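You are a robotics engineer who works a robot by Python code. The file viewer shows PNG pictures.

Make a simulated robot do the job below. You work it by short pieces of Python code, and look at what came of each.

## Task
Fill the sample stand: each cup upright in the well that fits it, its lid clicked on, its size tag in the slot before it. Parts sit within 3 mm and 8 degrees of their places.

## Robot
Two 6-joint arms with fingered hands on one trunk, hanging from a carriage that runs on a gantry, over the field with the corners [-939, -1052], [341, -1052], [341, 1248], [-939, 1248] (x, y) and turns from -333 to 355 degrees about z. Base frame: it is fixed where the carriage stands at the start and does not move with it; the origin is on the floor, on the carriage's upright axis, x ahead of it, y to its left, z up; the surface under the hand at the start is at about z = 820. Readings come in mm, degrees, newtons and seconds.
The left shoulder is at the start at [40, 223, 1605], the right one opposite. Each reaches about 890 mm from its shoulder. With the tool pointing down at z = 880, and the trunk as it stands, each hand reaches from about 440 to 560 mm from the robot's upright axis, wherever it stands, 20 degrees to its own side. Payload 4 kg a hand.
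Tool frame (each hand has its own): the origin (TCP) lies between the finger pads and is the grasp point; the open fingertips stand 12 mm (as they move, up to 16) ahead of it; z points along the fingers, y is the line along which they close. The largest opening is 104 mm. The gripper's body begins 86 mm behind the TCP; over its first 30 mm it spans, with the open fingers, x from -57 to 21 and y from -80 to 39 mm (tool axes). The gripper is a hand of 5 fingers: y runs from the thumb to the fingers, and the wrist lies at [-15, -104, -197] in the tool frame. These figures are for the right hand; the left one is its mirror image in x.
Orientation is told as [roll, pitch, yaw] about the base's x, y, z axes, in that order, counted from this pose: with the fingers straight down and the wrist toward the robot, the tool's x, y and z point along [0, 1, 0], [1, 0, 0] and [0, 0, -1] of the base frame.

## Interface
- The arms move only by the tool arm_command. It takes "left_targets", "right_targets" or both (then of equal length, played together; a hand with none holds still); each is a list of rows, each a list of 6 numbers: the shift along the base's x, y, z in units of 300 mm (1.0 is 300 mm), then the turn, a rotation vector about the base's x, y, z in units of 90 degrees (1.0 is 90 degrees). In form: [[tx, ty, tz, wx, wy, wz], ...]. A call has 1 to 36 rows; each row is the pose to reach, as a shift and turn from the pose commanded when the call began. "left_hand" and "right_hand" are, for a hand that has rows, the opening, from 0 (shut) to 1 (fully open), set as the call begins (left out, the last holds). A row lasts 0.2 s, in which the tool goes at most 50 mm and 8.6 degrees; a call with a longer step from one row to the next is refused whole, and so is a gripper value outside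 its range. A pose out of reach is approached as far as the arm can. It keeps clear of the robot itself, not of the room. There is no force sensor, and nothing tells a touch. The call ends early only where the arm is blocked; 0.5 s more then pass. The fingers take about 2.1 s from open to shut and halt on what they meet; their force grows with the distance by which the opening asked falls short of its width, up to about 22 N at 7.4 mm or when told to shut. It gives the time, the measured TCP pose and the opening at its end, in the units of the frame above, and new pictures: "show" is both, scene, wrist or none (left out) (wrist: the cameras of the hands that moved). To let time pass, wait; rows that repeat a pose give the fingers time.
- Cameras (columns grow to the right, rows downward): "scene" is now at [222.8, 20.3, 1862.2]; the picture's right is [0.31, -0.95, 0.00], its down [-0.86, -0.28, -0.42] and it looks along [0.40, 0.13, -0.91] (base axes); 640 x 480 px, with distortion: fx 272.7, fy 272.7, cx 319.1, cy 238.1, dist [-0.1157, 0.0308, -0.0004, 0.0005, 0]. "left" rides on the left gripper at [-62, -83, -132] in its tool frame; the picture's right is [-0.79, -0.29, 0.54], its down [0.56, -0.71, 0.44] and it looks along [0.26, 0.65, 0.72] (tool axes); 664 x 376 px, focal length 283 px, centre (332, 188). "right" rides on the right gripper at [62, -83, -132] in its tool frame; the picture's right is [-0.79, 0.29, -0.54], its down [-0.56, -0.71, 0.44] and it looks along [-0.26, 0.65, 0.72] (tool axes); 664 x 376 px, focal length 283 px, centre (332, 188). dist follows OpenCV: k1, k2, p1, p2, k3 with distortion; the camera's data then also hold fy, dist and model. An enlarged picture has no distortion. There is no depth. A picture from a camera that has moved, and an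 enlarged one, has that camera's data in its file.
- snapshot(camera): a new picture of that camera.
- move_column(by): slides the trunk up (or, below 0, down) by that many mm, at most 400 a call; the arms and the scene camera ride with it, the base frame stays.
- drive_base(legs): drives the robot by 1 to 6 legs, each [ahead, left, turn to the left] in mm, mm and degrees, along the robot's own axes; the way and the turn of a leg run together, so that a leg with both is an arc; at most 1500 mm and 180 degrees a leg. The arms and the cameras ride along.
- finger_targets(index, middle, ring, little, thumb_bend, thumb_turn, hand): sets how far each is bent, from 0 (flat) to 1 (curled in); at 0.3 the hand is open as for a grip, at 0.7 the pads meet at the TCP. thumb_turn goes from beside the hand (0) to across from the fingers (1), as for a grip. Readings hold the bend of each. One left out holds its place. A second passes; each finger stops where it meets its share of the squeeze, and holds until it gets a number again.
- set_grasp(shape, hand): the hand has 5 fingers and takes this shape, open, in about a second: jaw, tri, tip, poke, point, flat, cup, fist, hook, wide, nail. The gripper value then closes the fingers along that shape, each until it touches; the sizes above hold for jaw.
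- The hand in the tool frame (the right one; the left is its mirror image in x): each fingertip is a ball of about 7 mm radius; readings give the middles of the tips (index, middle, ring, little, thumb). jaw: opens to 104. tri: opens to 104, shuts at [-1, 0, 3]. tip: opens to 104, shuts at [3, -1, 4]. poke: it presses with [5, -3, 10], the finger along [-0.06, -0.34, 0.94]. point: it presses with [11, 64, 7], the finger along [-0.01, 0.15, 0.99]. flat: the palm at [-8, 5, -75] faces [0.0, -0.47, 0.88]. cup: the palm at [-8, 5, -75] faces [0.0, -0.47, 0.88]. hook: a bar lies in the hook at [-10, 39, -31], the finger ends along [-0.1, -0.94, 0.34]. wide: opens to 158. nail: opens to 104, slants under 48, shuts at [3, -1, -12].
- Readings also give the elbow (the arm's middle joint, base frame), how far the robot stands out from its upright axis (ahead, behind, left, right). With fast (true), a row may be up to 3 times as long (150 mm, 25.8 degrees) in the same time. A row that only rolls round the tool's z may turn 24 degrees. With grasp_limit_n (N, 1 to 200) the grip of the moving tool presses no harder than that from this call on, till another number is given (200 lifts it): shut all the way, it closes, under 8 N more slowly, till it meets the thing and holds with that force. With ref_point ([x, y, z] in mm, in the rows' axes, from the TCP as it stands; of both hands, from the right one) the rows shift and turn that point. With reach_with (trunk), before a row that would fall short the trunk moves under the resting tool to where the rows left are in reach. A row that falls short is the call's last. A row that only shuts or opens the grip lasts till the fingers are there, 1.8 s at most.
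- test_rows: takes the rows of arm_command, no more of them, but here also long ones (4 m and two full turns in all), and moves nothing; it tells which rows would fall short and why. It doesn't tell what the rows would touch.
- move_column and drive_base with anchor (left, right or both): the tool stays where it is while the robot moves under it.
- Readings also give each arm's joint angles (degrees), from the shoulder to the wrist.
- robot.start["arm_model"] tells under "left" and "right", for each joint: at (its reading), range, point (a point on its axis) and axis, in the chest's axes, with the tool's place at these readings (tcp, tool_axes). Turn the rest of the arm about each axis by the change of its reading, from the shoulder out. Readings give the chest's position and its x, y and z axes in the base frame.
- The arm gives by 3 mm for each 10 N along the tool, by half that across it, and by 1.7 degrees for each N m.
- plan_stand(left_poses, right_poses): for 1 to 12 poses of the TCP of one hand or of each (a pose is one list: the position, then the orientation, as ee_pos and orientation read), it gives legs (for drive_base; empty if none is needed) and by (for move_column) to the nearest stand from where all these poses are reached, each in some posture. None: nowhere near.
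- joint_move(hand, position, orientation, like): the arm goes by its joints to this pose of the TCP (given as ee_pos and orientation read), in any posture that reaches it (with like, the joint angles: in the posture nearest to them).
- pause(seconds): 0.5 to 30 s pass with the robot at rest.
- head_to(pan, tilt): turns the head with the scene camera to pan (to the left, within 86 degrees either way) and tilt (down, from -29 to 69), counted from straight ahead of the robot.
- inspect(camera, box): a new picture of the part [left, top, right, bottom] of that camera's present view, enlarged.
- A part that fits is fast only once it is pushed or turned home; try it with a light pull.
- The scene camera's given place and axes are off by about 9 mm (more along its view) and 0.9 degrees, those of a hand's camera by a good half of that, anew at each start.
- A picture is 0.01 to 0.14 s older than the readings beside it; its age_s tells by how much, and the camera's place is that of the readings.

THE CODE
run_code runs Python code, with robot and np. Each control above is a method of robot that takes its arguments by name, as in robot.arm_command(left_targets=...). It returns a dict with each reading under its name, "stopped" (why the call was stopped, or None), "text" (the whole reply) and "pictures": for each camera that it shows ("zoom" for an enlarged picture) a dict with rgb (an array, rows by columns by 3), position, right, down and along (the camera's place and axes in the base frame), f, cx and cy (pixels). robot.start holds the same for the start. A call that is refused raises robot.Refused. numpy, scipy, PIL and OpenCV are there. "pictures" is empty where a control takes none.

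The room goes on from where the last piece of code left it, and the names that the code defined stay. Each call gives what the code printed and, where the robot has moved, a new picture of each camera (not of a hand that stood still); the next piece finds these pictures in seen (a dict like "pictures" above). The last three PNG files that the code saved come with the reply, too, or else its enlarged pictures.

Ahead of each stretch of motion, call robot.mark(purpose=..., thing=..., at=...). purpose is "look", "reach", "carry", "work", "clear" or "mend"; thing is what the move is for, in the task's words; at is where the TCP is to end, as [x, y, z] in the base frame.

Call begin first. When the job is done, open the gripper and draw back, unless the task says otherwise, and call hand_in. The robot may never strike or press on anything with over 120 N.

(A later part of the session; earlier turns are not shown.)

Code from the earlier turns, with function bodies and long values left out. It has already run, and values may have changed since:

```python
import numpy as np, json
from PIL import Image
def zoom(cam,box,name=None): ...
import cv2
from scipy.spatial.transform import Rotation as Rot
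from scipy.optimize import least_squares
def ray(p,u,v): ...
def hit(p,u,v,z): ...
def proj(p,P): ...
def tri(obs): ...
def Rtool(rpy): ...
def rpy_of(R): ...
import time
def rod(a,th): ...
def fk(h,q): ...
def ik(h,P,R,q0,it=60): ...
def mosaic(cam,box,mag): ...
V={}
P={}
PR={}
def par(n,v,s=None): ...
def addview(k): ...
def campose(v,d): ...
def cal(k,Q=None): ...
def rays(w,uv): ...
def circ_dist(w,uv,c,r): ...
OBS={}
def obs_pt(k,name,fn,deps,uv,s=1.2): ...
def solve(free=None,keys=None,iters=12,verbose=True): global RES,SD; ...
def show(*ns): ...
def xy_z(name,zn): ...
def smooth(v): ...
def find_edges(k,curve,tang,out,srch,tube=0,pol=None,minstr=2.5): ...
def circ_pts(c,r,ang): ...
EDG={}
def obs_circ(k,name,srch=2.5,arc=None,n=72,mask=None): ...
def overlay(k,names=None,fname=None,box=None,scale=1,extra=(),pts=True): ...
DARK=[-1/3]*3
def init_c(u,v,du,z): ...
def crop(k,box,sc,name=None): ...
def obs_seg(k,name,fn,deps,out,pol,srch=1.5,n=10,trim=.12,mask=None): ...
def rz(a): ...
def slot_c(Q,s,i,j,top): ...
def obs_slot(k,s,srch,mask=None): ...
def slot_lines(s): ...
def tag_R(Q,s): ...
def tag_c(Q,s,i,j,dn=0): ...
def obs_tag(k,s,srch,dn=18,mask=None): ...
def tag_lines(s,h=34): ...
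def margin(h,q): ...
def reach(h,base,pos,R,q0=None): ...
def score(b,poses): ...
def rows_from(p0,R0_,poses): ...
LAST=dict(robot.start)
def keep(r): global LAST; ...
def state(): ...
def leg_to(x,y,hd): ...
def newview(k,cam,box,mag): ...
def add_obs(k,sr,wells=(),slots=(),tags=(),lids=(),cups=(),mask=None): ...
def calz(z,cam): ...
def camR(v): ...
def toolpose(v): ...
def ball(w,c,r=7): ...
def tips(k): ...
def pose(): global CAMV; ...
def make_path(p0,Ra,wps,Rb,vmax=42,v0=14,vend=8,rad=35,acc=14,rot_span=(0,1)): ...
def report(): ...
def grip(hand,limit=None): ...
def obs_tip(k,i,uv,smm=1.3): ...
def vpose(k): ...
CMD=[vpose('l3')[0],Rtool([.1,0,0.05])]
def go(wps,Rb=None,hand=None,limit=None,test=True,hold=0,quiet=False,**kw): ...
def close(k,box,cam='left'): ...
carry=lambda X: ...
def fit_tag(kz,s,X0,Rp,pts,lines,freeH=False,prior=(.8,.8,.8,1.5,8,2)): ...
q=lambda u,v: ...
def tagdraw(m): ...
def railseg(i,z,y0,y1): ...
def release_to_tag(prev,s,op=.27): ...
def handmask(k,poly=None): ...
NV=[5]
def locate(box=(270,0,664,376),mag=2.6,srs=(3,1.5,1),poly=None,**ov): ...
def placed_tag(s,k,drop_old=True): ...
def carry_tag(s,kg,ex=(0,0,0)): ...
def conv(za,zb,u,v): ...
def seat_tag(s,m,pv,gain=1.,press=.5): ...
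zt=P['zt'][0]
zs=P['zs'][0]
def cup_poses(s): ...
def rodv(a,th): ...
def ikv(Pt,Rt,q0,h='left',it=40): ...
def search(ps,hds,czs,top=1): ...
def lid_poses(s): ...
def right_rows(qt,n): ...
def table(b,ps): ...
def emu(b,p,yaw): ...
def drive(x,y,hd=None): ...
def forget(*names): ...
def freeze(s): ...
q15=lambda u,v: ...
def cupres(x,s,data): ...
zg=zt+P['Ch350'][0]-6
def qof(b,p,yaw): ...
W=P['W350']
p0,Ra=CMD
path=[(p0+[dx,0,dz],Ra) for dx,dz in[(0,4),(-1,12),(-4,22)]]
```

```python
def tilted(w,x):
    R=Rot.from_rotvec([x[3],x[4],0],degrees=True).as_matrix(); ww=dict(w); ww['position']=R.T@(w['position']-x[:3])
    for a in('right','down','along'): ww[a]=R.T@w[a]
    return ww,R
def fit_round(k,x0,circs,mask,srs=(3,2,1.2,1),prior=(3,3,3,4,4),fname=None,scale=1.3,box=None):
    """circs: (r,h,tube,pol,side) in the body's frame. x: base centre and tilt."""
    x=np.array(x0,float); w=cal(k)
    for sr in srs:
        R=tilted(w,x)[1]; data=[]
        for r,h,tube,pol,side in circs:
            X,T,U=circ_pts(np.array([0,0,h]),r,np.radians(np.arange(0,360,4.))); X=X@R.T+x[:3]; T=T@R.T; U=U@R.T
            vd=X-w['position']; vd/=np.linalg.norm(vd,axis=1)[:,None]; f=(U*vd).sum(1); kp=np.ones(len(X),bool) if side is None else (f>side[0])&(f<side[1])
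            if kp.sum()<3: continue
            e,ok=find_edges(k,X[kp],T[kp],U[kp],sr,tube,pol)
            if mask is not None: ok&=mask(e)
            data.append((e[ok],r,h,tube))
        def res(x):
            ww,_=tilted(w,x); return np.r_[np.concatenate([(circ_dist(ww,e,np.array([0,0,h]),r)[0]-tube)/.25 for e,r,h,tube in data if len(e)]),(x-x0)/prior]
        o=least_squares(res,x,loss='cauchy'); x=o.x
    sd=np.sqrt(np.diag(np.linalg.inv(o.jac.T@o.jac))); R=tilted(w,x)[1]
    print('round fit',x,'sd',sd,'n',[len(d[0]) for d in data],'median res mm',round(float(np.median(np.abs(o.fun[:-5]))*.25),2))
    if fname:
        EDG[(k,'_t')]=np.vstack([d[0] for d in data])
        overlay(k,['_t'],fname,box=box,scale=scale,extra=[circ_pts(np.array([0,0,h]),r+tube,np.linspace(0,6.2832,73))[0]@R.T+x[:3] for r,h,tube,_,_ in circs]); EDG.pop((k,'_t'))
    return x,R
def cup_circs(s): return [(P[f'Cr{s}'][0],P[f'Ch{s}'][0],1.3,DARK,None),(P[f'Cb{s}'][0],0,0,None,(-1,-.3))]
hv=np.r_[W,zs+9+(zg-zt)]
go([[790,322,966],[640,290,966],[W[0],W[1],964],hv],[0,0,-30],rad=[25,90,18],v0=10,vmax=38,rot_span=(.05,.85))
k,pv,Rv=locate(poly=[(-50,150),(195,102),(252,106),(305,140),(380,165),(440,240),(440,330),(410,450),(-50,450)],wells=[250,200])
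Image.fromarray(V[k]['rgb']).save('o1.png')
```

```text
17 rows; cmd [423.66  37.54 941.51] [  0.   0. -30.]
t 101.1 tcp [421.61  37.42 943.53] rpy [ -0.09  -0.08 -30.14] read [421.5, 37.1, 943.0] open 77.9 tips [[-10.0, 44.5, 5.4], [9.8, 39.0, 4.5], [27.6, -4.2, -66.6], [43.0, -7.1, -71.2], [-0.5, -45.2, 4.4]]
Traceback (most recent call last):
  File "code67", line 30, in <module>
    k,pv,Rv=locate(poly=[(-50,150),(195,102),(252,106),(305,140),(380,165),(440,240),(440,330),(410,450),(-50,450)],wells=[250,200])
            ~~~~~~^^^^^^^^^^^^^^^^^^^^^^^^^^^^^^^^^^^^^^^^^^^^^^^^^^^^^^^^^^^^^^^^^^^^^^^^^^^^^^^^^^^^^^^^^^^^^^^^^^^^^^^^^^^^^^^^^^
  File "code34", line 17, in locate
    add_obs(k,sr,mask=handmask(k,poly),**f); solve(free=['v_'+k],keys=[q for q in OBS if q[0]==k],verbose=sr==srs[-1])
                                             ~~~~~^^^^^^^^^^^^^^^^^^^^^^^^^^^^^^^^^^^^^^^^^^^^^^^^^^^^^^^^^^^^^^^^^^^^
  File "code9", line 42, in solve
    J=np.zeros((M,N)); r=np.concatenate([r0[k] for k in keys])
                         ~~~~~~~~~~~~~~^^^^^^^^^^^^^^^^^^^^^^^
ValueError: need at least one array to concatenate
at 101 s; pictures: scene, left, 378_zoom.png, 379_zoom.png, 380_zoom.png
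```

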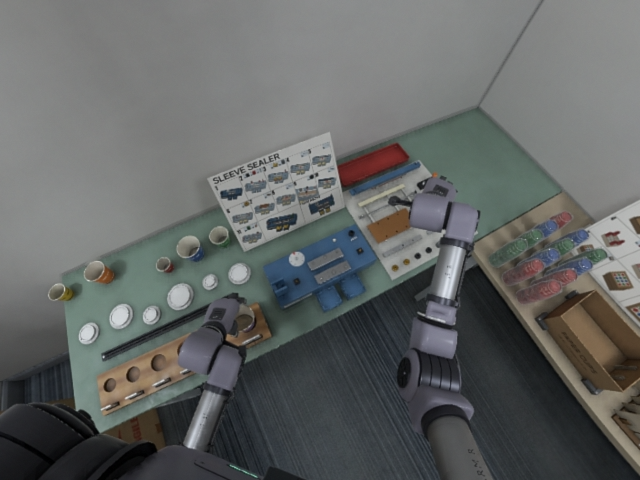

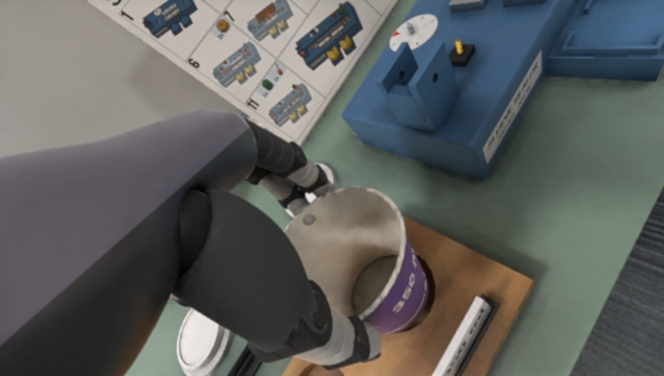

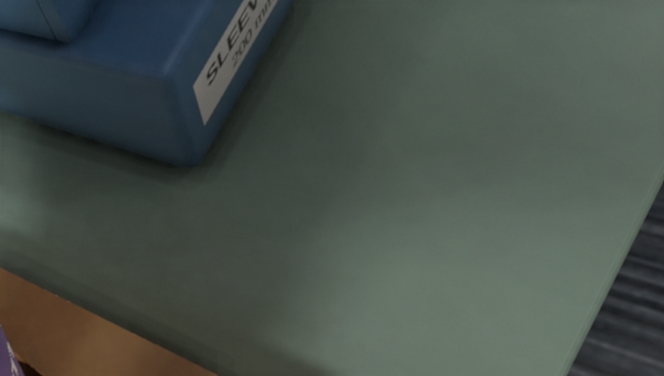

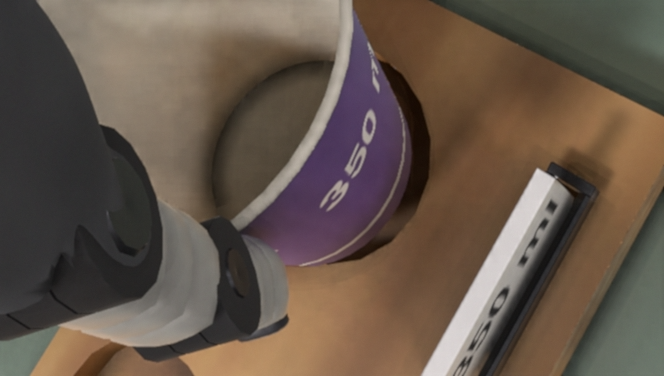

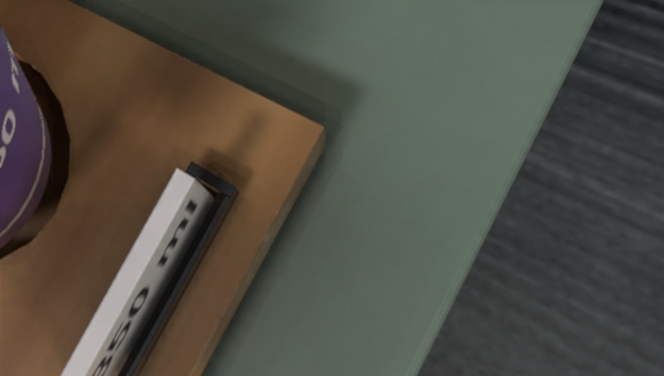

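```python
k=f'l{NV[0]-1}'; print(k)
def stand_obs(k,sr,mask):
    f=lambda a,b:(lambda Q:(np.r_[Q[a],Q['zs']],np.r_[Q[b],Q['zs']]))
    for nm,a,b,u in[('stR','SBR','SFR',(0,-1,0)),('stL','SBL','SFL',(0,1,0)),('stB','SBL','SBR',(1,0,0)),('stF','SFL','SFR',(-1,0,0))]:
        obs_seg(k,nm,f(a,b),[a,b,'zs'],u,None,sr,n=12 if nm in('stR','stL') else 60,trim=.03,mask=mask)
for kk in('s0','s1','s2','l0','l1','l12','l10'):
    for sr in(2,1): stand_obs(kk,sr,handmask(kk))
solve(free=['SBL','SBR','SFL','SFR'],keys=[q_ for q_ in OBS if str(q_[1])[:2] in('st','SB','SF')]); show('SBL','SBR','SFL','SFR')
def cupmask(k,x,s,grow=3):
    w=cal(k); R=tilted(w,x)[1]; X=np.vstack([circ_pts(np.array([0,0,h]),r+grow,np.linspace(0,6.28,30))[0] for r,h in[(P[f'Cr{s}'][0]+1.3,P[f'Ch{s}'][0]),(P[f'Cb{s}'][0],0)]])@R.T+x[:3]
    hull=cv2.convexHull(proj(w,X).astype(np.float32)); return lambda e:np.array([cv2.pointPolygonTest(hull,(float(a),float(b)),False)<0 for a,b in e],bool)
HOLD=[(-50,150),(195,102),(252,106),(305,140),(338,170),(335,186),(290,222),(312,275),(345,308),(385,322),(388,376),(388,450),(-50,450)]
pv,Rv=vpose(k); x0=np.r_[pv[:2],pv[2]-(zg-zt)-3,0,0]
x,Rc=fit_round(k,x0,cup_circs(350),handmask(k,HOLD),srs=(5,3,2,1.2),prior=(5,5,5,5,5),fname='o1.png',box=[0,400,720,980])
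```

```text
l18
iters 5 rms 0.44 n 624 worst [(('l0', 'SFLb'), 1.8), (('s0', 'SBR'), 1.7), (('s0', 'SBL'), 1.7), (('l0', 'SFL'), 1.2), (('s0', 'SFL'), 1.1)]
SBL [472.08 540.01] +- [0.08 0.25]
SBR [468.22 -18.76] +- [0.07 0.11]
SFL [349.99 540.46] +- [0.07 0.23]
SFR [346.22 -17.97] +- [0.06 0.1 ]
round fit [421.41  39.08 842.49   3.56   5.47] sd [0.17 0.32 0.54 0.22 0.12] n [41, 15] median res mm 0.15
at 101 s; pictures: o1.png
```

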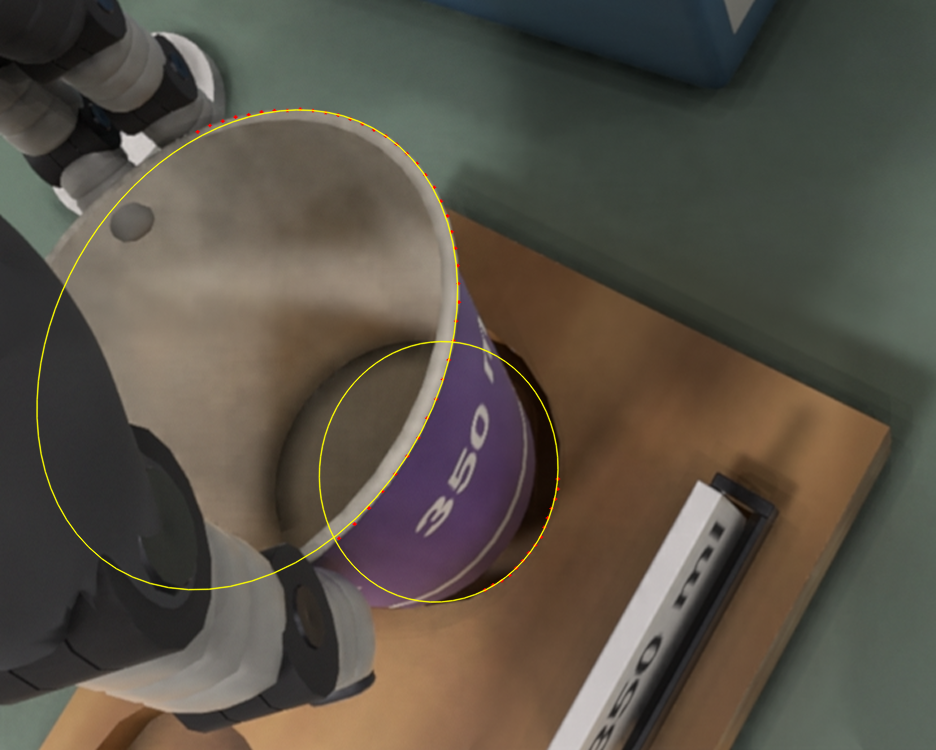

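```python
for sr in(3,1.5,1):
    hm=handmask(k,HOLD); cm=cupmask(k,np.r_[423,40,855,0,0],350); mk=lambda e:hm(e)&cm(e)
    stand_obs(k,sr,mk); obs_circ(k,'well350',sr,mask=mk); obs_tag(k,350,min(sr,1.5),mask=mk); solve(free=['v_'+k],keys=[q_ for q_ in OBS if q_[0]==k],verbose=sr==1)
pv,Rv=vpose(k); print(pv,CMD[0],SD['v_'+k])
close(k,[330,245,480,340]); overlay(k+'z',['well350'],'o1.png',scale=1.5)
newview('s5','scene',[150,262,290,375],6)
for sr in(3,1.5):
    add_obs('s5',sr,lids=[350,65,200]); stand_obs('s5',sr,None); solve(free=['v_s5'],keys=[q_ for q_ in OBS if q_[0]=='s5'],verbose=False)
c=proj(cal('s5'),[424,38,900])[0]; bx=[int(c[0]-150),int(c[1]-130),int(c[0]+150),int(c[1]+130)]; print(bx); overlay('s5',['well350'],'o2.png',box=bx,scale=3);
```

```text
iters 4 rms 0.33 n 60 worst [(('l18', 'stF'), 0.6), (('l18', 'well350'), 0.4), (('l18', 'tag350f'), 0.3), (('l18', 'tag350r'), 0.2), (('l18', 'stR'), 0.2)]
[421.84  37.02 942.98] [423.66  37.54 941.51] [0.35 0.32 0.42 0.07 0.07 0.07]
[415, 194, 715, 454]
at 101 s; pictures: o1.png, o2.png
```

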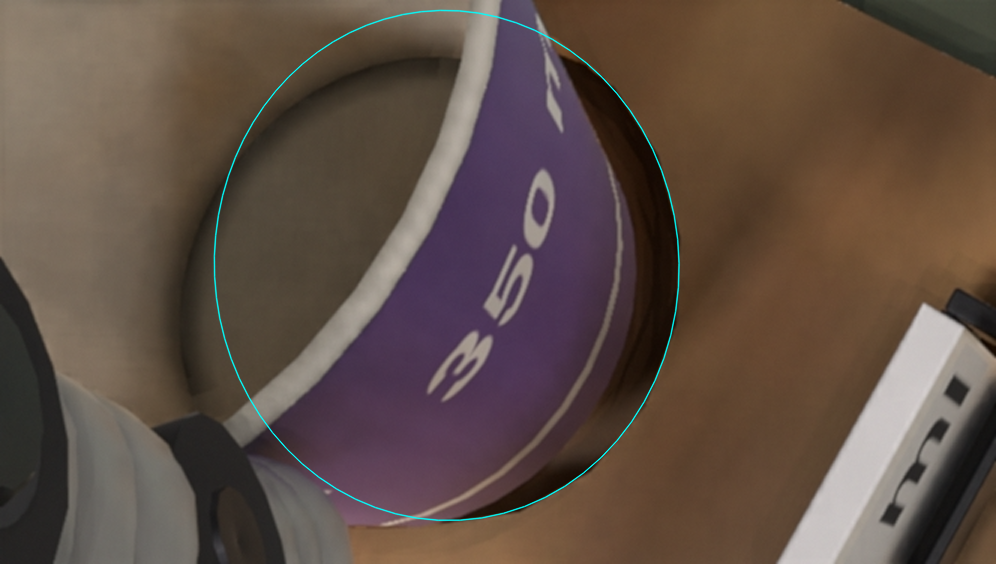

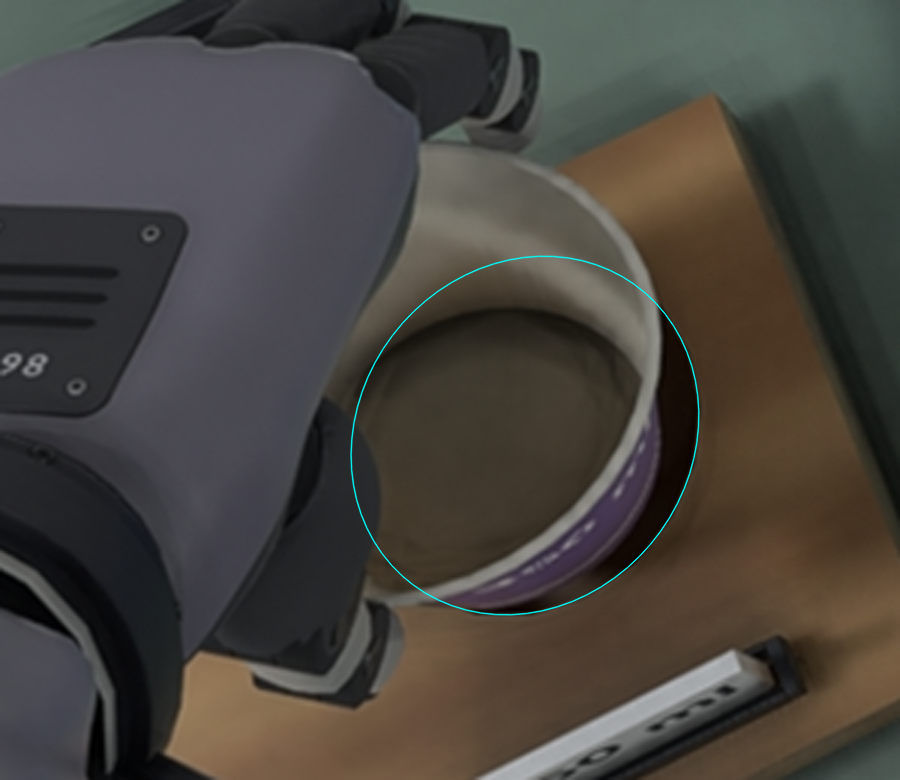

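```python
def px(pts,scale,org=(0,0)): return (np.array(pts,float)+.5)/scale-.5+org
rimA=px([(50,260),(75,222),(240,116),(300,109),(400,145),(447,215),(459,300),(427,418),(378,500),(320,555)],1.3,(0,400))
baseA=px([(636,262),(629,335),(603,395),(568,443),(520,484),(465,513)],1.5)
rimB=px([(520,153),(580,184),(636,246),(662,330),(652,410),(610,482),(545,542),(470,588),(400,607)],3,bx[:2]); baseB=px([(660,470),(640,525),(595,570),(540,598)],3,bx[:2])
o=least_squares(cupres,[420,42,850,0,0],args=(350,[(cal(k),rimA,'rim'),(cal(k+'z'),baseA,'base'),(cal('s5'),rimB,'rim'),(cal('s5'),baseB,'base')]),loss='soft_l1',f_scale=.4)
print(o.x,o.fun); x=o.x; Rc=tilted(cal(k),x)[1]; print('rim centre',x[:3]+Rc[:,2]*91,'in tool',Rv.T@(x[:3]+Rc[:,2]*91-pv),'well',W,zs)
```

```text
[424.27  41.13 847.91   3.51   1.75] [-0.21 -0.27 -0.94  0.01  1.61  1.24  0.18 -1.53 -1.82 -2.01 -0.26 -0.42 -0.81 -0.88 -0.67  0.07 -8.25 -6.07 -2.86 -0.07  1.14  0.55 -0.42 -0.04  0.11 -0.02  1.05  0.68
  0.43]
rim centre [427.05  35.56 938.69] in tool [1.36 5.23 4.29] well [423.66  37.54] 847.5352753110581
at 101 s; pictures: none, as the robot has not moved
```

```python
data=[(cal(k),rimA,'rim'),(cal(k+'z'),baseA,'base'),(cal('s5'),rimB,'rim'),(cal('s5'),baseB,'base')]
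rng=np.random.default_rng(0); best=[]
for i in range(40):
    o=least_squares(cupres,np.array([422,40,850,0,0])+rng.normal(size=5)*[6,6,8,10,10],args=(350,data)); best.append((round(o.cost,1),tuple(o.x.round(1))))
print(sorted(set(best))[:4])
for zr in(932,938,944):
    A=np.array([hit(cal(k),*u,zr) for u in rimA]); Bp=np.array([hit(cal('s5'),*u,zr) for u in rimB])
    for nm,X in(('hand',A),('scene',Bp)):
        T=(X-pv)@Rv; print(zr,nm,[(int(round(np.degrees(np.arctan2(a[1],a[0])))),round(float(np.hypot(a[0],a[1])),1)) for a in T])
z=zoom('left',[255,165,445,345],'o1.png')
```

```text
[(np.float64(53.9), (np.float64(423.3), np.float64(41.0), np.float64(850.6), np.float64(2.4), np.float64(1.4))), (np.float64(490.7), (np.float64(396.2), np.float64(33.5), np.float64(949.7), np.float64(4.2), np.float64(-0.3)))]
932 hand [(52, 56.3), (62, 55.8), (111, 50.5), (126, 49.6), (155, 47.3), (176, 43.9), (-165, 40.0), (-137, 35.3), (-113, 34.0), (-92, 34.4)]
932 scene [(107, 41.1), (124, 41.8), (145, 42.7), (166, 43.2), (-176, 42.5), (-157, 40.2), (-136, 37.9), (-115, 37.9), (-96, 38.4)]
938 hand [(52, 49.8), (63, 49.4), (115, 46.4), (131, 46.7), (160, 46.5), (180, 44.5), (-161, 41.8), (-136, 37.9), (-115, 36.6), (-96, 36.3)]
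938 scene [(109, 40.7), (127, 41.9), (147, 43.5), (168, 44.4), (-175, 44.0), (-157, 41.8), (-137, 39.4), (-116, 39.0), (-99, 39.1)]
944 hand [(53, 43.3), (64, 43.1), (120, 42.7), (137, 44.1), (165, 46.0), (-176, 45.4), (-158, 43.6), (-135, 40.5), (-116, 39.2), (-99, 38.4)]
944 scene [(112, 40.3), (129, 42.0), (149, 44.2), (169, 45.7), (-174, 45.4), (-157, 43.4), (-138, 40.9), (-118, 40.2), (-101, 39.8)]
at 101 s; pictures: o1.png
```

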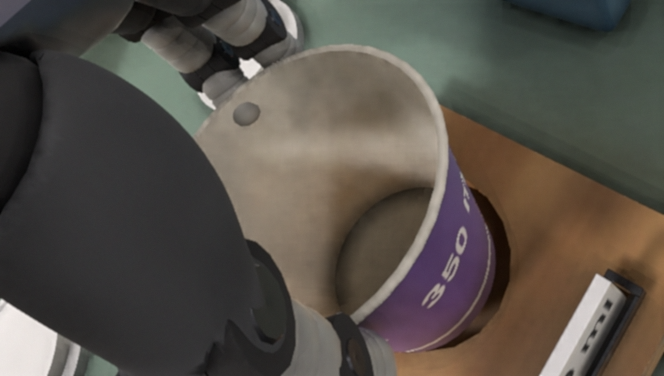

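```python
def oval_res(x,s,data,yaw):
    out=[]
    for w,uv,which in data:
        ww,R=tilted(w,x)
        if which=='rim':
            h=P[f'Ch{s}'][0]; d=rays(ww,uv); X=ww['position']+d*((h-ww['position'][2])/d[:,2])[:,None]; a=np.arctan2(X[:,1],X[:,0])-np.radians(yaw)
            out.append(circ_dist(ww,uv,np.array([0,0,h]),P[f'Cr{s}'][0]+x[6]-x[5]*np.cos(2*a))[0]-1.3)
        else: out.append(circ_dist(ww,uv,np.zeros(3),P[f'Cb{s}'][0])[0])
    return np.concatenate(out)
o=least_squares(oval_res,[422,40,853,0,0,4,0],args=(350,data,-30)); x=o.x; print(x,np.abs(o.fun).max(),np.sqrt(np.diag(np.linalg.inv(o.jac.T@o.jac)))*.4,'well',W,zs,'tool',pv)
```

```text
[422.42  39.8  856.59   3.45  -1.1    1.86  -4.05] 1.1912061805603564 [0.23 0.31 0.74 0.64 0.36 0.49 0.63] well [423.66  37.54] 847.5352753110581 tool [421.84  37.02 942.98]
at 101 s; pictures: none, as the robot has not moved
```

```python
def seat_cup(s,x,pv,gain=.7,gap=.3):
    D=Rot.from_rotvec([-gain*x[3],-gain*x[4],0],degrees=True).as_matrix(); off=D@(x[:3]-pv); err=CMD[0]-pv
    tgt=lambda z:np.r_[P[f'W{s}'],z]-off+err; p0,Ra=CMD; Rb=D@Ra; zf=zs-P['Wd'][0]+gap
    path=[(tgt(z),Rb) for z in((x[2]+zs+2)/2,zs+1,zs-3.5,zs-8,zf+2,zf)]
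    keep(robot.arm_command(left_targets=rows_from(p0,Ra,path))); CMD[:]=path[-1]; print('cmd',CMD[0],rpy_of(CMD[1])); report()
seat_cup(350,x,pv)
z=zoom('left',[255,165,465,355],'o1.png')
robot.mark(purpose='clear',thing='350 ml cup',at=[float(CMD[0][0]),float(CMD[0][1]),960.])
grip(1.,3); print(LAST['left_bend'])
z=zoom('left',[255,165,465,355],'o2.png')
```

```text
cmd [426.06  38.92 918.91] [ -2.48  -0.54 -29.99]
t 102.8 tcp [426.16  39.37 920.1 ] rpy [ -2.67  -0.23 -30.11] read [425.9, 39.2, 918.7] open 70.8 tips [[-9.5, 42.9, 4.2], [10.2, 35.7, 4.2], [27.6, -4.2, -66.6], [43.0, -7.1, -71.2], [-0.2, -42.9, 3.2]]
t 107.9 tcp [425.72  39.15 919.57] rpy [ -2.7   -0.22 -30.1 ] read [425.1, 39.5, 918.9] open 94.0 tips [[-10.5, 57.8, 3.1], [10.0, 59.1, 4.0], [26.2, -7.2, -56.1], [42.3, -9.0, -61.9], [0.3, -59.1, 1.3]]
[0.31, 0.3, 0.95, 0.96, 0.35, 0.98]
at 108 s; pictures: scene, left, o1.png, o2.png
```

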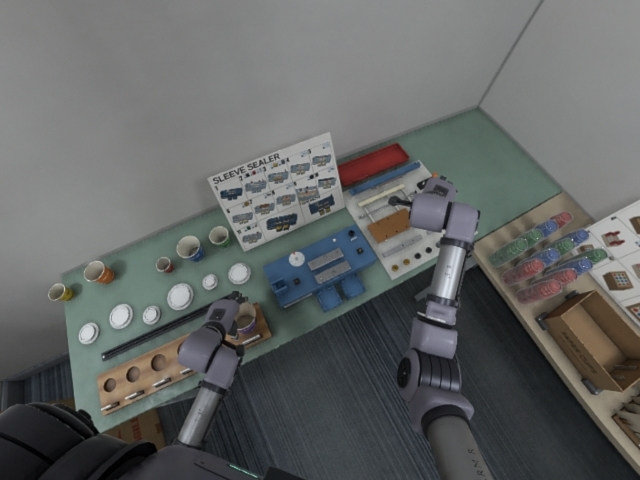

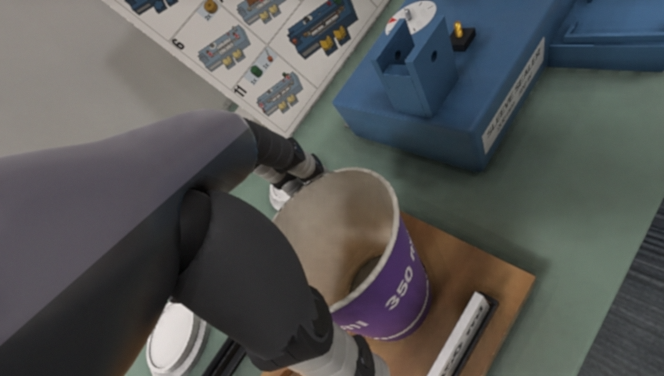

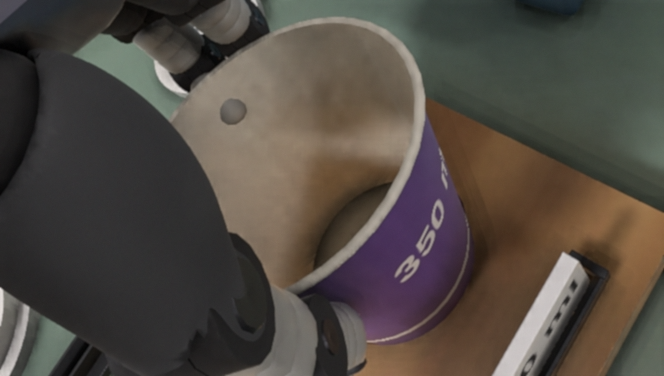

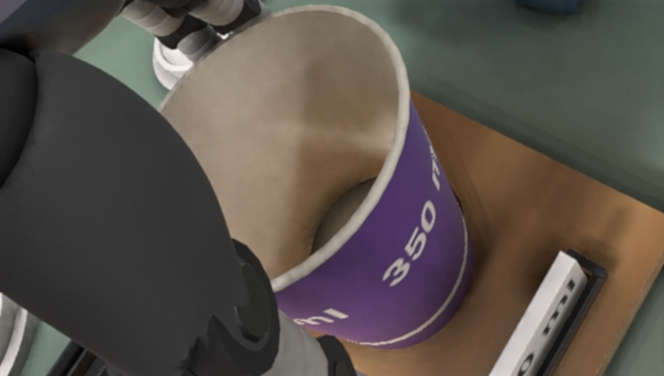

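```python
def locate2(box=(270,120,600,376),mag=3,cup=None,x=None,poly=HOLD,tags=(),wells=(),lids=(),cups=(),extra_mask=None):
    k=f'l{NV[0]}'; NV[0]+=1; newview(k,'left',list(box),mag); PR['v_'+k][1][:]=[.8,.8,.8,.08,.08,.08]
    hm=handmask(k,poly); cm=cupmask(k,x,cup,4) if cup else (lambda e:np.ones(len(e),bool)); em=extra_mask(k) if extra_mask else (lambda e:np.ones(len(e),bool)); mk=lambda e:hm(e)&cm(e)&em(e)
    for sr in(3,1.5,1):
        stand_obs(k,sr,mk); add_obs(k,sr,wells=wells,tags=tags,lids=lids,cups=cups,mask=mk); solve(free=['v_'+k],keys=[q_ for q_ in OBS if q_[0]==k],verbose=sr==1)
    p,R=vpose(k); print(k,'vis',p,rpy_of(R),'vis-cmd',p-CMD[0],'sd',SD['v_'+k][:3]); return k,p,R
k,pv,Rv=locate2(box=(250,140,600,376),cup=350,x=np.r_[W,842,0,0],tags=[350])
newview('s6','scene',[150,262,290,375],6)
for sr in(3,1.5):
    add_obs('s6',sr,lids=[350,65,200]); stand_obs('s6',sr,None); solve(free=['v_s6'],keys=[q_ for q_ in OBS if q_[0]=='s6'],verbose=False)
ideal=[circ_pts(np.r_[W,zs-13.9+91],44.8,np.linspace(0,6.3,60))[0]]
overlay(k,['well350'],'o1.png',box=[0,0,720,700],scale=1.3,extra=ideal); overlay('s6',['well350'],'o2.png',box=bx,scale=3,extra=ideal);
```

```text
iters 8 rms 1.53 n 38 worst [(('l19', 'tag350f'), 2.4), (('l19', 'stF'), 2.3), (('l19', 'tag350b'), 1.1), (('l19', 'tag350r'), 0.2), (('l19', 'stR'), 0.1)]
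l19 vis [426.23  38.66 916.98] [ -2.76  -0.28 -30.  ] vis-cmd [ 0.18 -0.26 -1.93] sd [0.37 0.32 0.57]
at 110 s; pictures: o1.png, o2.png
```

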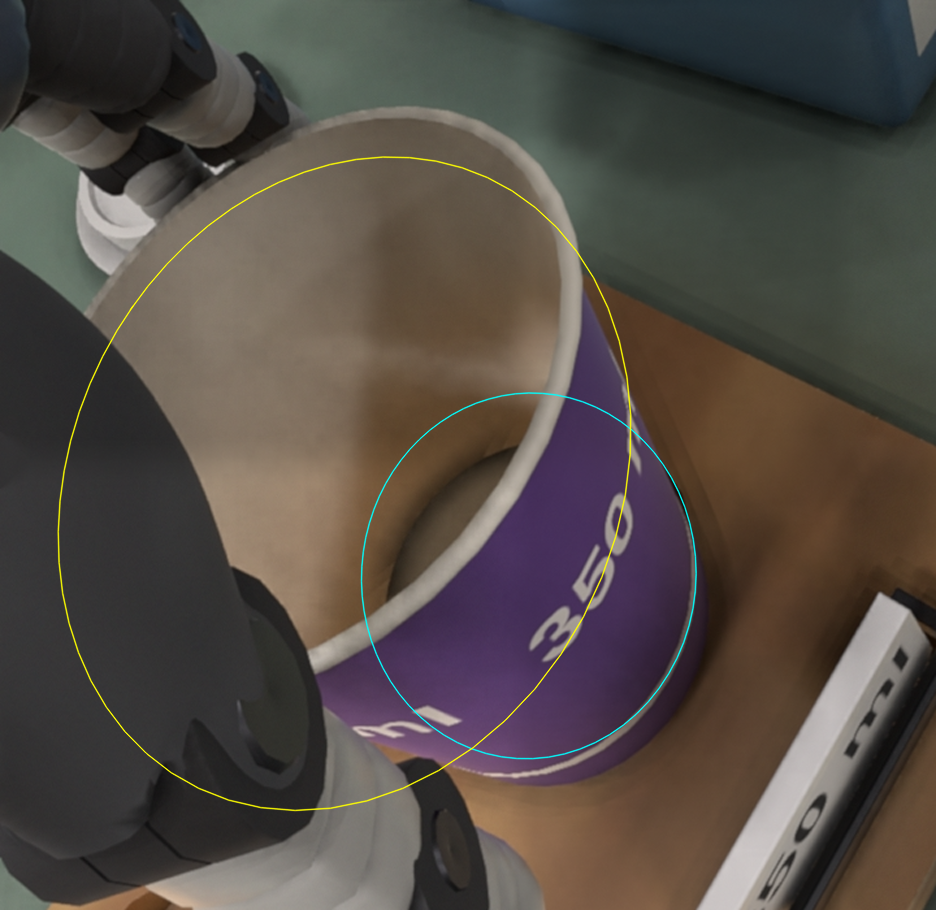

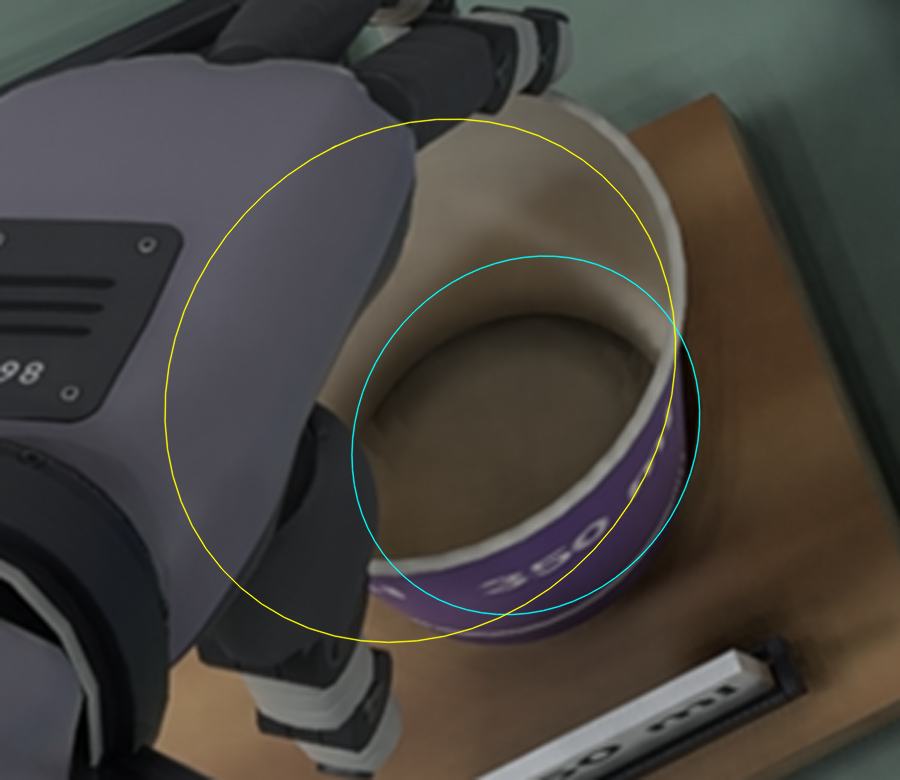

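```python
P['v_'+k][:]=0; d_=CMD[0]+[0,0,.5]-vpose(k)[0]; P['v_'+k][:3]=camR(V[k]).T@d_
rimA=px([(88,315),(130,255),(200,190),(300,128),(400,106),(480,121),(540,165),(575,235),(583,300),(570,390),(535,475),(480,555),(410,625),(320,673)],1.3)
baseA=px([(706,600),(700,665),(672,720),(625,765),(570,783),(520,783)],1.3)
rimB=px([(550,92),(610,120),(660,175),(686,260),(680,345),(640,425),(590,485),(520,537),(450,565),(375,574)],3,bx[:2]); baseB=px([(680,510),(645,575),(590,622),(520,643),(460,640)],3,bx[:2])
data=[(cal(k),rimA,'rim'),(cal(k),baseA,'base'),(cal('s6'),rimB,'rim'),(cal('s6'),baseB,'base')]
o=least_squares(lambda y:oval_res(y[:7],350,data,y[7]),[420,40,845,0,8,3,0,-30]); x=o.x; print(x,o.fun,'well',W,zs)
o=least_squares(cupres,[420,40,845,0,8],args=(350,data)); print(o.x,o.fun)
z=zoom('left',[255,155,425,325],'o1.png'); z=zoom('left',[330,160,440,260],'o2.png')
```

```text
[415.82  41.35 845.84   6.58   8.61  -0.62  -0.44 -68.78] [ 0.19  0.37 -0.1   0.13 -0.06 -0.24 -0.17 -0.1   0.01  0.19  0.27  0.26  0.39 -0.24 -0.81 -0.31 -0.14  0.17 -0.2  -0.21 -0.45  0.17  0.33  0.14  0.38 -0.37 -0.41 -0.21
 -0.11 -0.07  0.38  0.46  0.57  0.11  0.24] well [423.66  37.54] 847.5352753110581
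[415.76  41.23 845.43   6.34   9.13] [-0.18  0.11 -0.17  0.29  0.26  0.06 -0.05 -0.18 -0.14  0.04  0.18  0.26  0.5  -0.02 -0.92 -0.37 -0.18  0.17 -0.17 -0.13 -0.69  0.22  0.56  0.32  0.37 -0.52 -0.58 -0.29
 -0.03  0.19  0.22  0.36  0.53  0.12  0.3 ]
at 113 s; pictures: o1.png, o2.png
```

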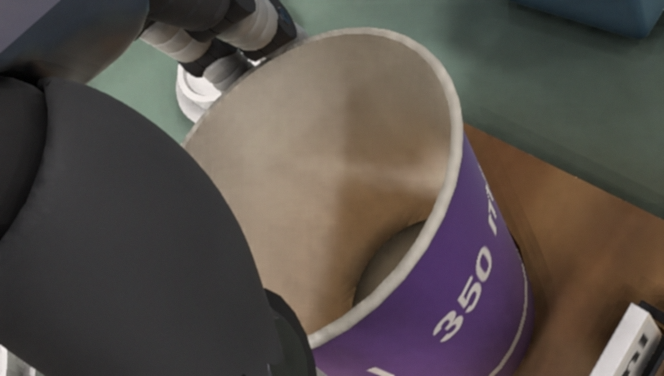

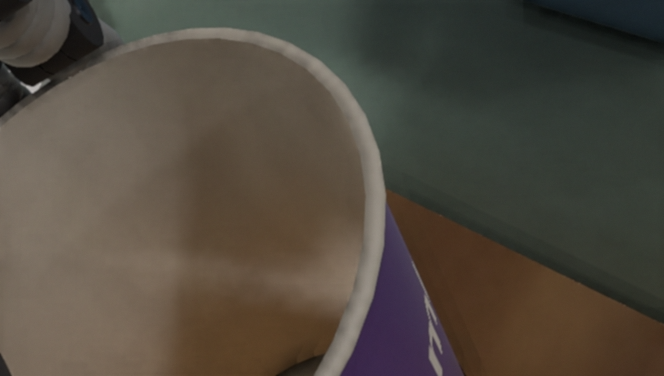

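```python
robot.mark(purpose='mend',thing='350 ml cup',at=[420.,40.,931.])
go([[420,40.5,931]],[0,0,-30],vmax=5,v0=4,vend=3)
grip(.81,8); print(LAST['left_bend'])
z=zoom('left',[255,155,475,365],'o1.png')
```

```text
3 rows; cmd [420.   40.5 931. ] [  0.   0. -30.]
t 113.6 tcp [419.35  40.58 932.03] rpy [ -0.03  -0.18 -30.06] read [418.7, 41.3, 931.8] open 94.0 tips [[-10.5, 57.8, 3.1], [10.0, 59.1, 4.0], [26.2, -7.2, -56.1], [42.3, -9.0, -61.9], [0.3, -59.1, 1.3]]
t 114.5 tcp [419.4   40.75 931.79] rpy [ -0.03  -0.16 -30.08] read [418.8, 41.5, 931.5] open 84.1 tips [[-10.1, 49.7, 4.1], [10.2, 50.0, 4.6], [26.2, -7.2, -56.1], [42.3, -9.0, -61.9], [-0.5, -50.7, 2.5]]
[0.37, 0.37, 0.95, 0.96, 0.38, 0.99]
at 114 s; pictures: scene, left, o1.png
```

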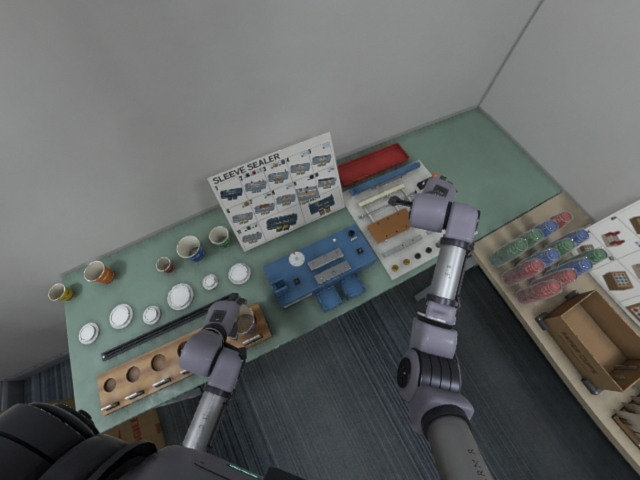

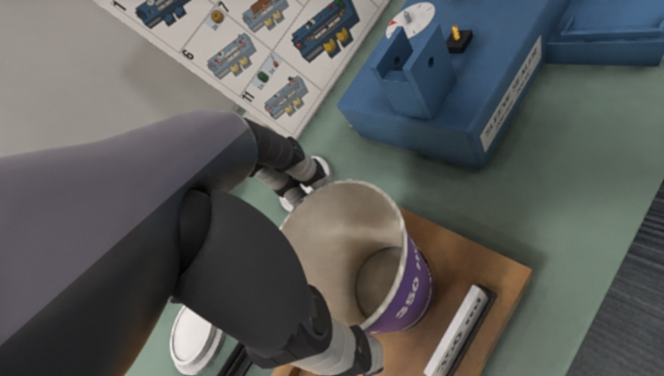

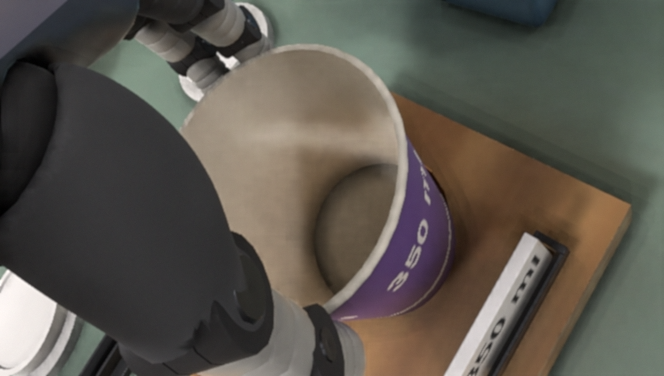

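```python
CPOL={350:[.5,.2,-.7],250:[.6,.1,-.7],150:[.6,-.6,0],200:[-.5,0,.3],100:[-.2,-.5,.5],65:[-.4,.5,0]}
def cup_circs(s): return [(P[f'Cr{s}'][0],P[f'Ch{s}'][0],1.3,DARK,None),(P[f'Cb{s}'][0],0,0,CPOL[s],(-1,-.15))]
def fit_round(ks,x0,circs,masks,srs=(3,2,1.2,1),prior=(3,3,3,4,4),fnames=None,dr=False):
    x0=np.r_[x0[:5],0]; x=x0.copy(); prior=np.r_[prior,1. if dr else .01]
    for sr in srs:
        data=[]
        for k,mask in zip(ks,masks):
            w=cal(k); R=tilted(w,x)[1]
            for i,(r,h,tube,pol,side) in enumerate(circs):
                X,T,U=circ_pts(np.array([0,0,h]),r+x[5]*(i==0),np.radians(np.arange(0,360,4.))); X=X@R.T+x[:3]; T=T@R.T; U=U@R.T
                vd=X-w['position']; vd/=np.linalg.norm(vd,axis=1)[:,None]; f=(U*vd).sum(1); kp=np.ones(len(X),bool) if side is None else (f>side[0])&(f<side[1])
                if kp.sum()<3: continue
                e,ok=find_edges(k,X[kp],T[kp],U[kp],sr,tube,pol,minstr=1.5)
                if mask is not None: ok&=mask(e)
                if ok.sum(): data.append((k,w,e[ok],r,h,tube,i))
        def res(x): return np.r_[np.concatenate([(circ_dist(tilted(w,x)[0],e,np.array([0,0,h]),r+x[5]*(i==0))[0]-tube)/(.25 if V[k]['cam']=='left' else .45) for k,w,e,r,h,tube,i in data]),(x-x0)/prior]
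        o=least_squares(res,x,loss='cauchy'); x=o.x
    sd=np.sqrt(np.diag(np.linalg.inv(o.jac.T@o.jac))); R=tilted(w,x)[1]
    print('round fit',x,'sd',sd,'n',[len(d[2]) for d in data],'median res',round(float(np.median(np.abs(o.fun[:-6]))),2))
    ims=[]
    for k in ks:
        EDG[(k,'_t')]=np.vstack([d[2] for d in data if d[0]==k]+[np.zeros((0,2))])
        ex=[circ_pts(np.array([0,0,h]),r+tube+x[5]*(i==0),np.linspace(0,6.2832,73))[0]@R.T+x[:3] for i,(r,h,tube,_,_) in enumerate(circs)]
        u=proj(cal(k),np.vstack(ex)); c=(u.min(0)+u.max(0))/2; hw=(u.max(0)-u.min(0)).max()*.62
        im=overlay(k,['_t'],None,box=[c[0]-hw,c[1]-hw,c[0]+hw,c[1]+hw],scale=560/(2*hw),extra=ex); EDG.pop((k,'_t'))
        cv=np.zeros((565,565,3),np.uint8); cv[:im.shape[0],:im.shape[1]]=im[:565,:565]; ims.append(cv)
    Image.fromarray(np.hstack(ims)).save('fit.png')
    return x,R
NS=[7]
def scene_at(X,lids=(),wells=(),cups=(),half=(70,56)):
    k=f's{NS[0]}'; NS[0]+=1; sp=robot.snapshot(camera='scene')['pictures']['scene']; c=proj(sp,X)[0]
    newview(k,'scene',[max(0,c[0]-half[0]),max(0,c[1]-half[1]),min(640,c[0]+half[0]),min(480,c[1]+half[1])],6)
    for sr in(3,1.5):
        add_obs(k,sr,lids=lids,wells=wells,cups=cups); stand_obs(k,sr,None); solve(free=['v_'+k],keys=[q_ for q_ in OBS if q_[0]==k],verbose=False)
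    return k
def scene_handmask(k,pv,Rv,tipsT,grow=0):
    w=cal(k); T=np.array(tipsT)
    blobs=[[(-24,40,-70),(58,40,-70),(58,-60,-110),(-24,-60,-110),(-60,-160,-200),(70,-160,-200),(70,-50,-230),(-60,-50,-230),(-24,45,-100),(58,45,-100)]]
    box=lambda c,r:[np.array(c)+r*np.array([a,b,d]) for a in(-1,1) for b in(-1,1) for d in(-1,1)]
    blobs+= [box(T[0],8)+box([-11,T[0][1]*.3+42,-35],9)+box([-11,30,-75],10),box(T[1],8)+box([10,T[1][1]*.3+42,-35],9)+box([10,30,-75],10),box(T[4],8)+box([-5,-50,-60],16),box([-62,-83,-135],20)]
    hulls=[cv2.convexHull(proj(w,np.array(b,float)@Rv.T+pv).astype(np.float32)) for b in blobs]
    return lambda e:np.array([all(cv2.pointPolygonTest(h,(float(a),float(b)),False)<0 for h in hulls) for a,b in e],bool)
k,pv,Rv=locate2(box=(250,140,600,376),cup=350,x=np.r_[418,41,847,0,0],tags=[350])
ks=scene_at([440,60,860],lids=[350,65,200])
x,Rc=fit_round([k,ks],[418,41,847,0,0],cup_circs(350),[handmask(k,HOLD),scene_handmask(ks,pv,Rv,LAST['left_fingertips'])],dr=True)
```

```text
iters 4 rms 0.23 n 39 worst [(('l20', 'stF'), 0.3), (('l20', 'tag350f'), 0.3), (('l20', 'tag350b'), 0.2), (('l20', 'stR'), 0.2), (('l20', 'tag350r'), 0.2)]
l20 vis [419.67  40.86 931.97] [ -0.03  -0.17 -30.08] vis-cmd [-0.33  0.36  0.97] sd [0.36 0.32 0.57]
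round fit [416.61  40.85 847.54   1.17   1.43  -0.35] sd [0.11 0.12 0.34 0.13 0.12 0.21] n [34, 24, 34, 25] median res 0.2
at 114 s; pictures: fit.png
```

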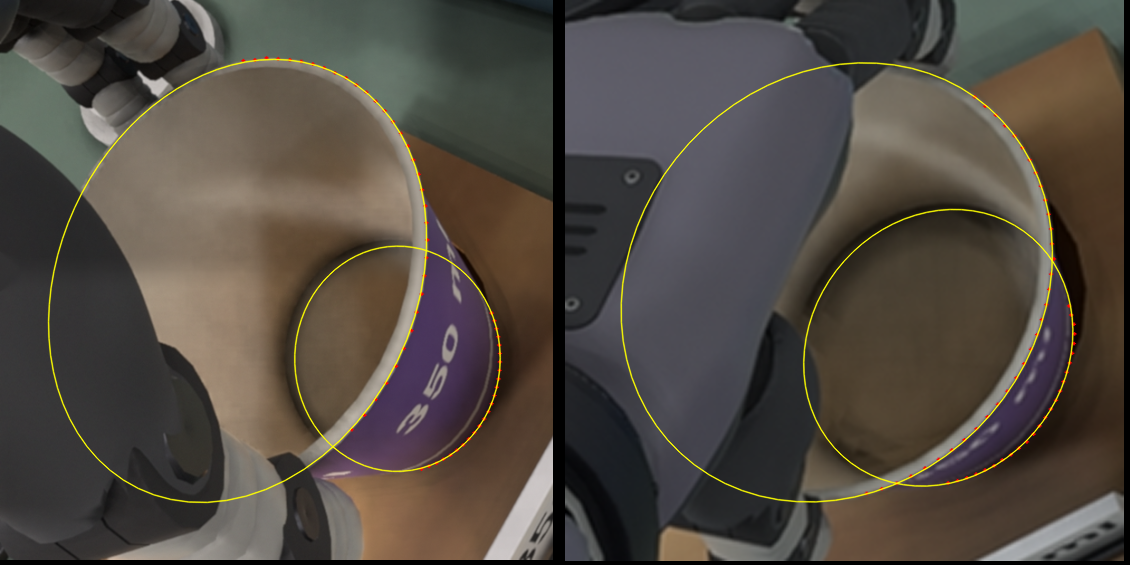

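```python
grip(.775,8)
D=Rot.from_rotvec([-x[3],-x[4],0],degrees=True).as_matrix(); off=D@(x[:3]-pv); err=CMD[0]-pv; p0,Ra=CMD
tg=np.r_[W,zs+4]-off+err
path=[(p0+[0,0,3],Ra),((p0+tg)/2+[0,0,2],Rot.from_rotvec([-x[3]/2,-x[4]/2,0],degrees=True).as_matrix()@Ra),(tg,D@Ra)]
keep(robot.arm_command(left_targets=rows_from(p0,Ra,path))); CMD[:]=path[-1]; report()
k,pv,Rv=locate2(box=(250,140,600,376),cup=350,x=np.r_[W,851,0,0],tags=[350])
ks=scene_at([440,60,860],lids=[350,65,200])
x,Rc=fit_round([k,ks],[*W,851,0,0],cup_circs(350),[handmask(k,HOLD),scene_handmask(ks,pv,Rv,LAST['left_fingertips'])],dr=True); print(W)
```

```text
t 115.4 tcp [419.4   40.75 931.79] rpy [ -0.03  -0.16 -30.08] read [418.8, 41.5, 931.5] open 80.9 tips [[-10.1, 47.1, 4.0], [9.7, 45.3, 4.4], [26.7, -6.6, -61.0], [43.0, -8.4, -65.8], [0.4, -46.8, 5.1]]
t 116.4 tcp [423.94  37.61 936.51] rpy [ -0.53  -1.47 -30.04] read [423.4, 37.9, 934.8] open 79.3 tips [[-10.3, 46.1, 4.4], [9.8, 46.1, 3.2], [25.8, -7.4, -56.3], [41.4, -9.7, -62.9], [1.5, -48.2, 2.8]]
iters 4 rms 0.31 n 39 worst [(('l21', 'stF'), 0.8), (('l21', 'tag350f'), 0.3), (('l21', 'tag350b'), 0.2), (('l21', 'stR'), 0.1), (('l21', 'tag350r'), 0.1)]
l21 vis [423.86  38.41 936.4 ] [ -0.5   -1.47 -30.05] vis-cmd [-1.08 -0.51  1.37] sd [0.38 0.34 0.57]
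round fit [425.3   35.76 853.57   0.86  -2.5   -3.89] sd [0.19 0.27 0.43 0.22 0.16 0.26] n [37, 22, 36, 15] median res 0.67
[423.66  37.54]
at 116 s; pictures: scene, left, fit.png
```

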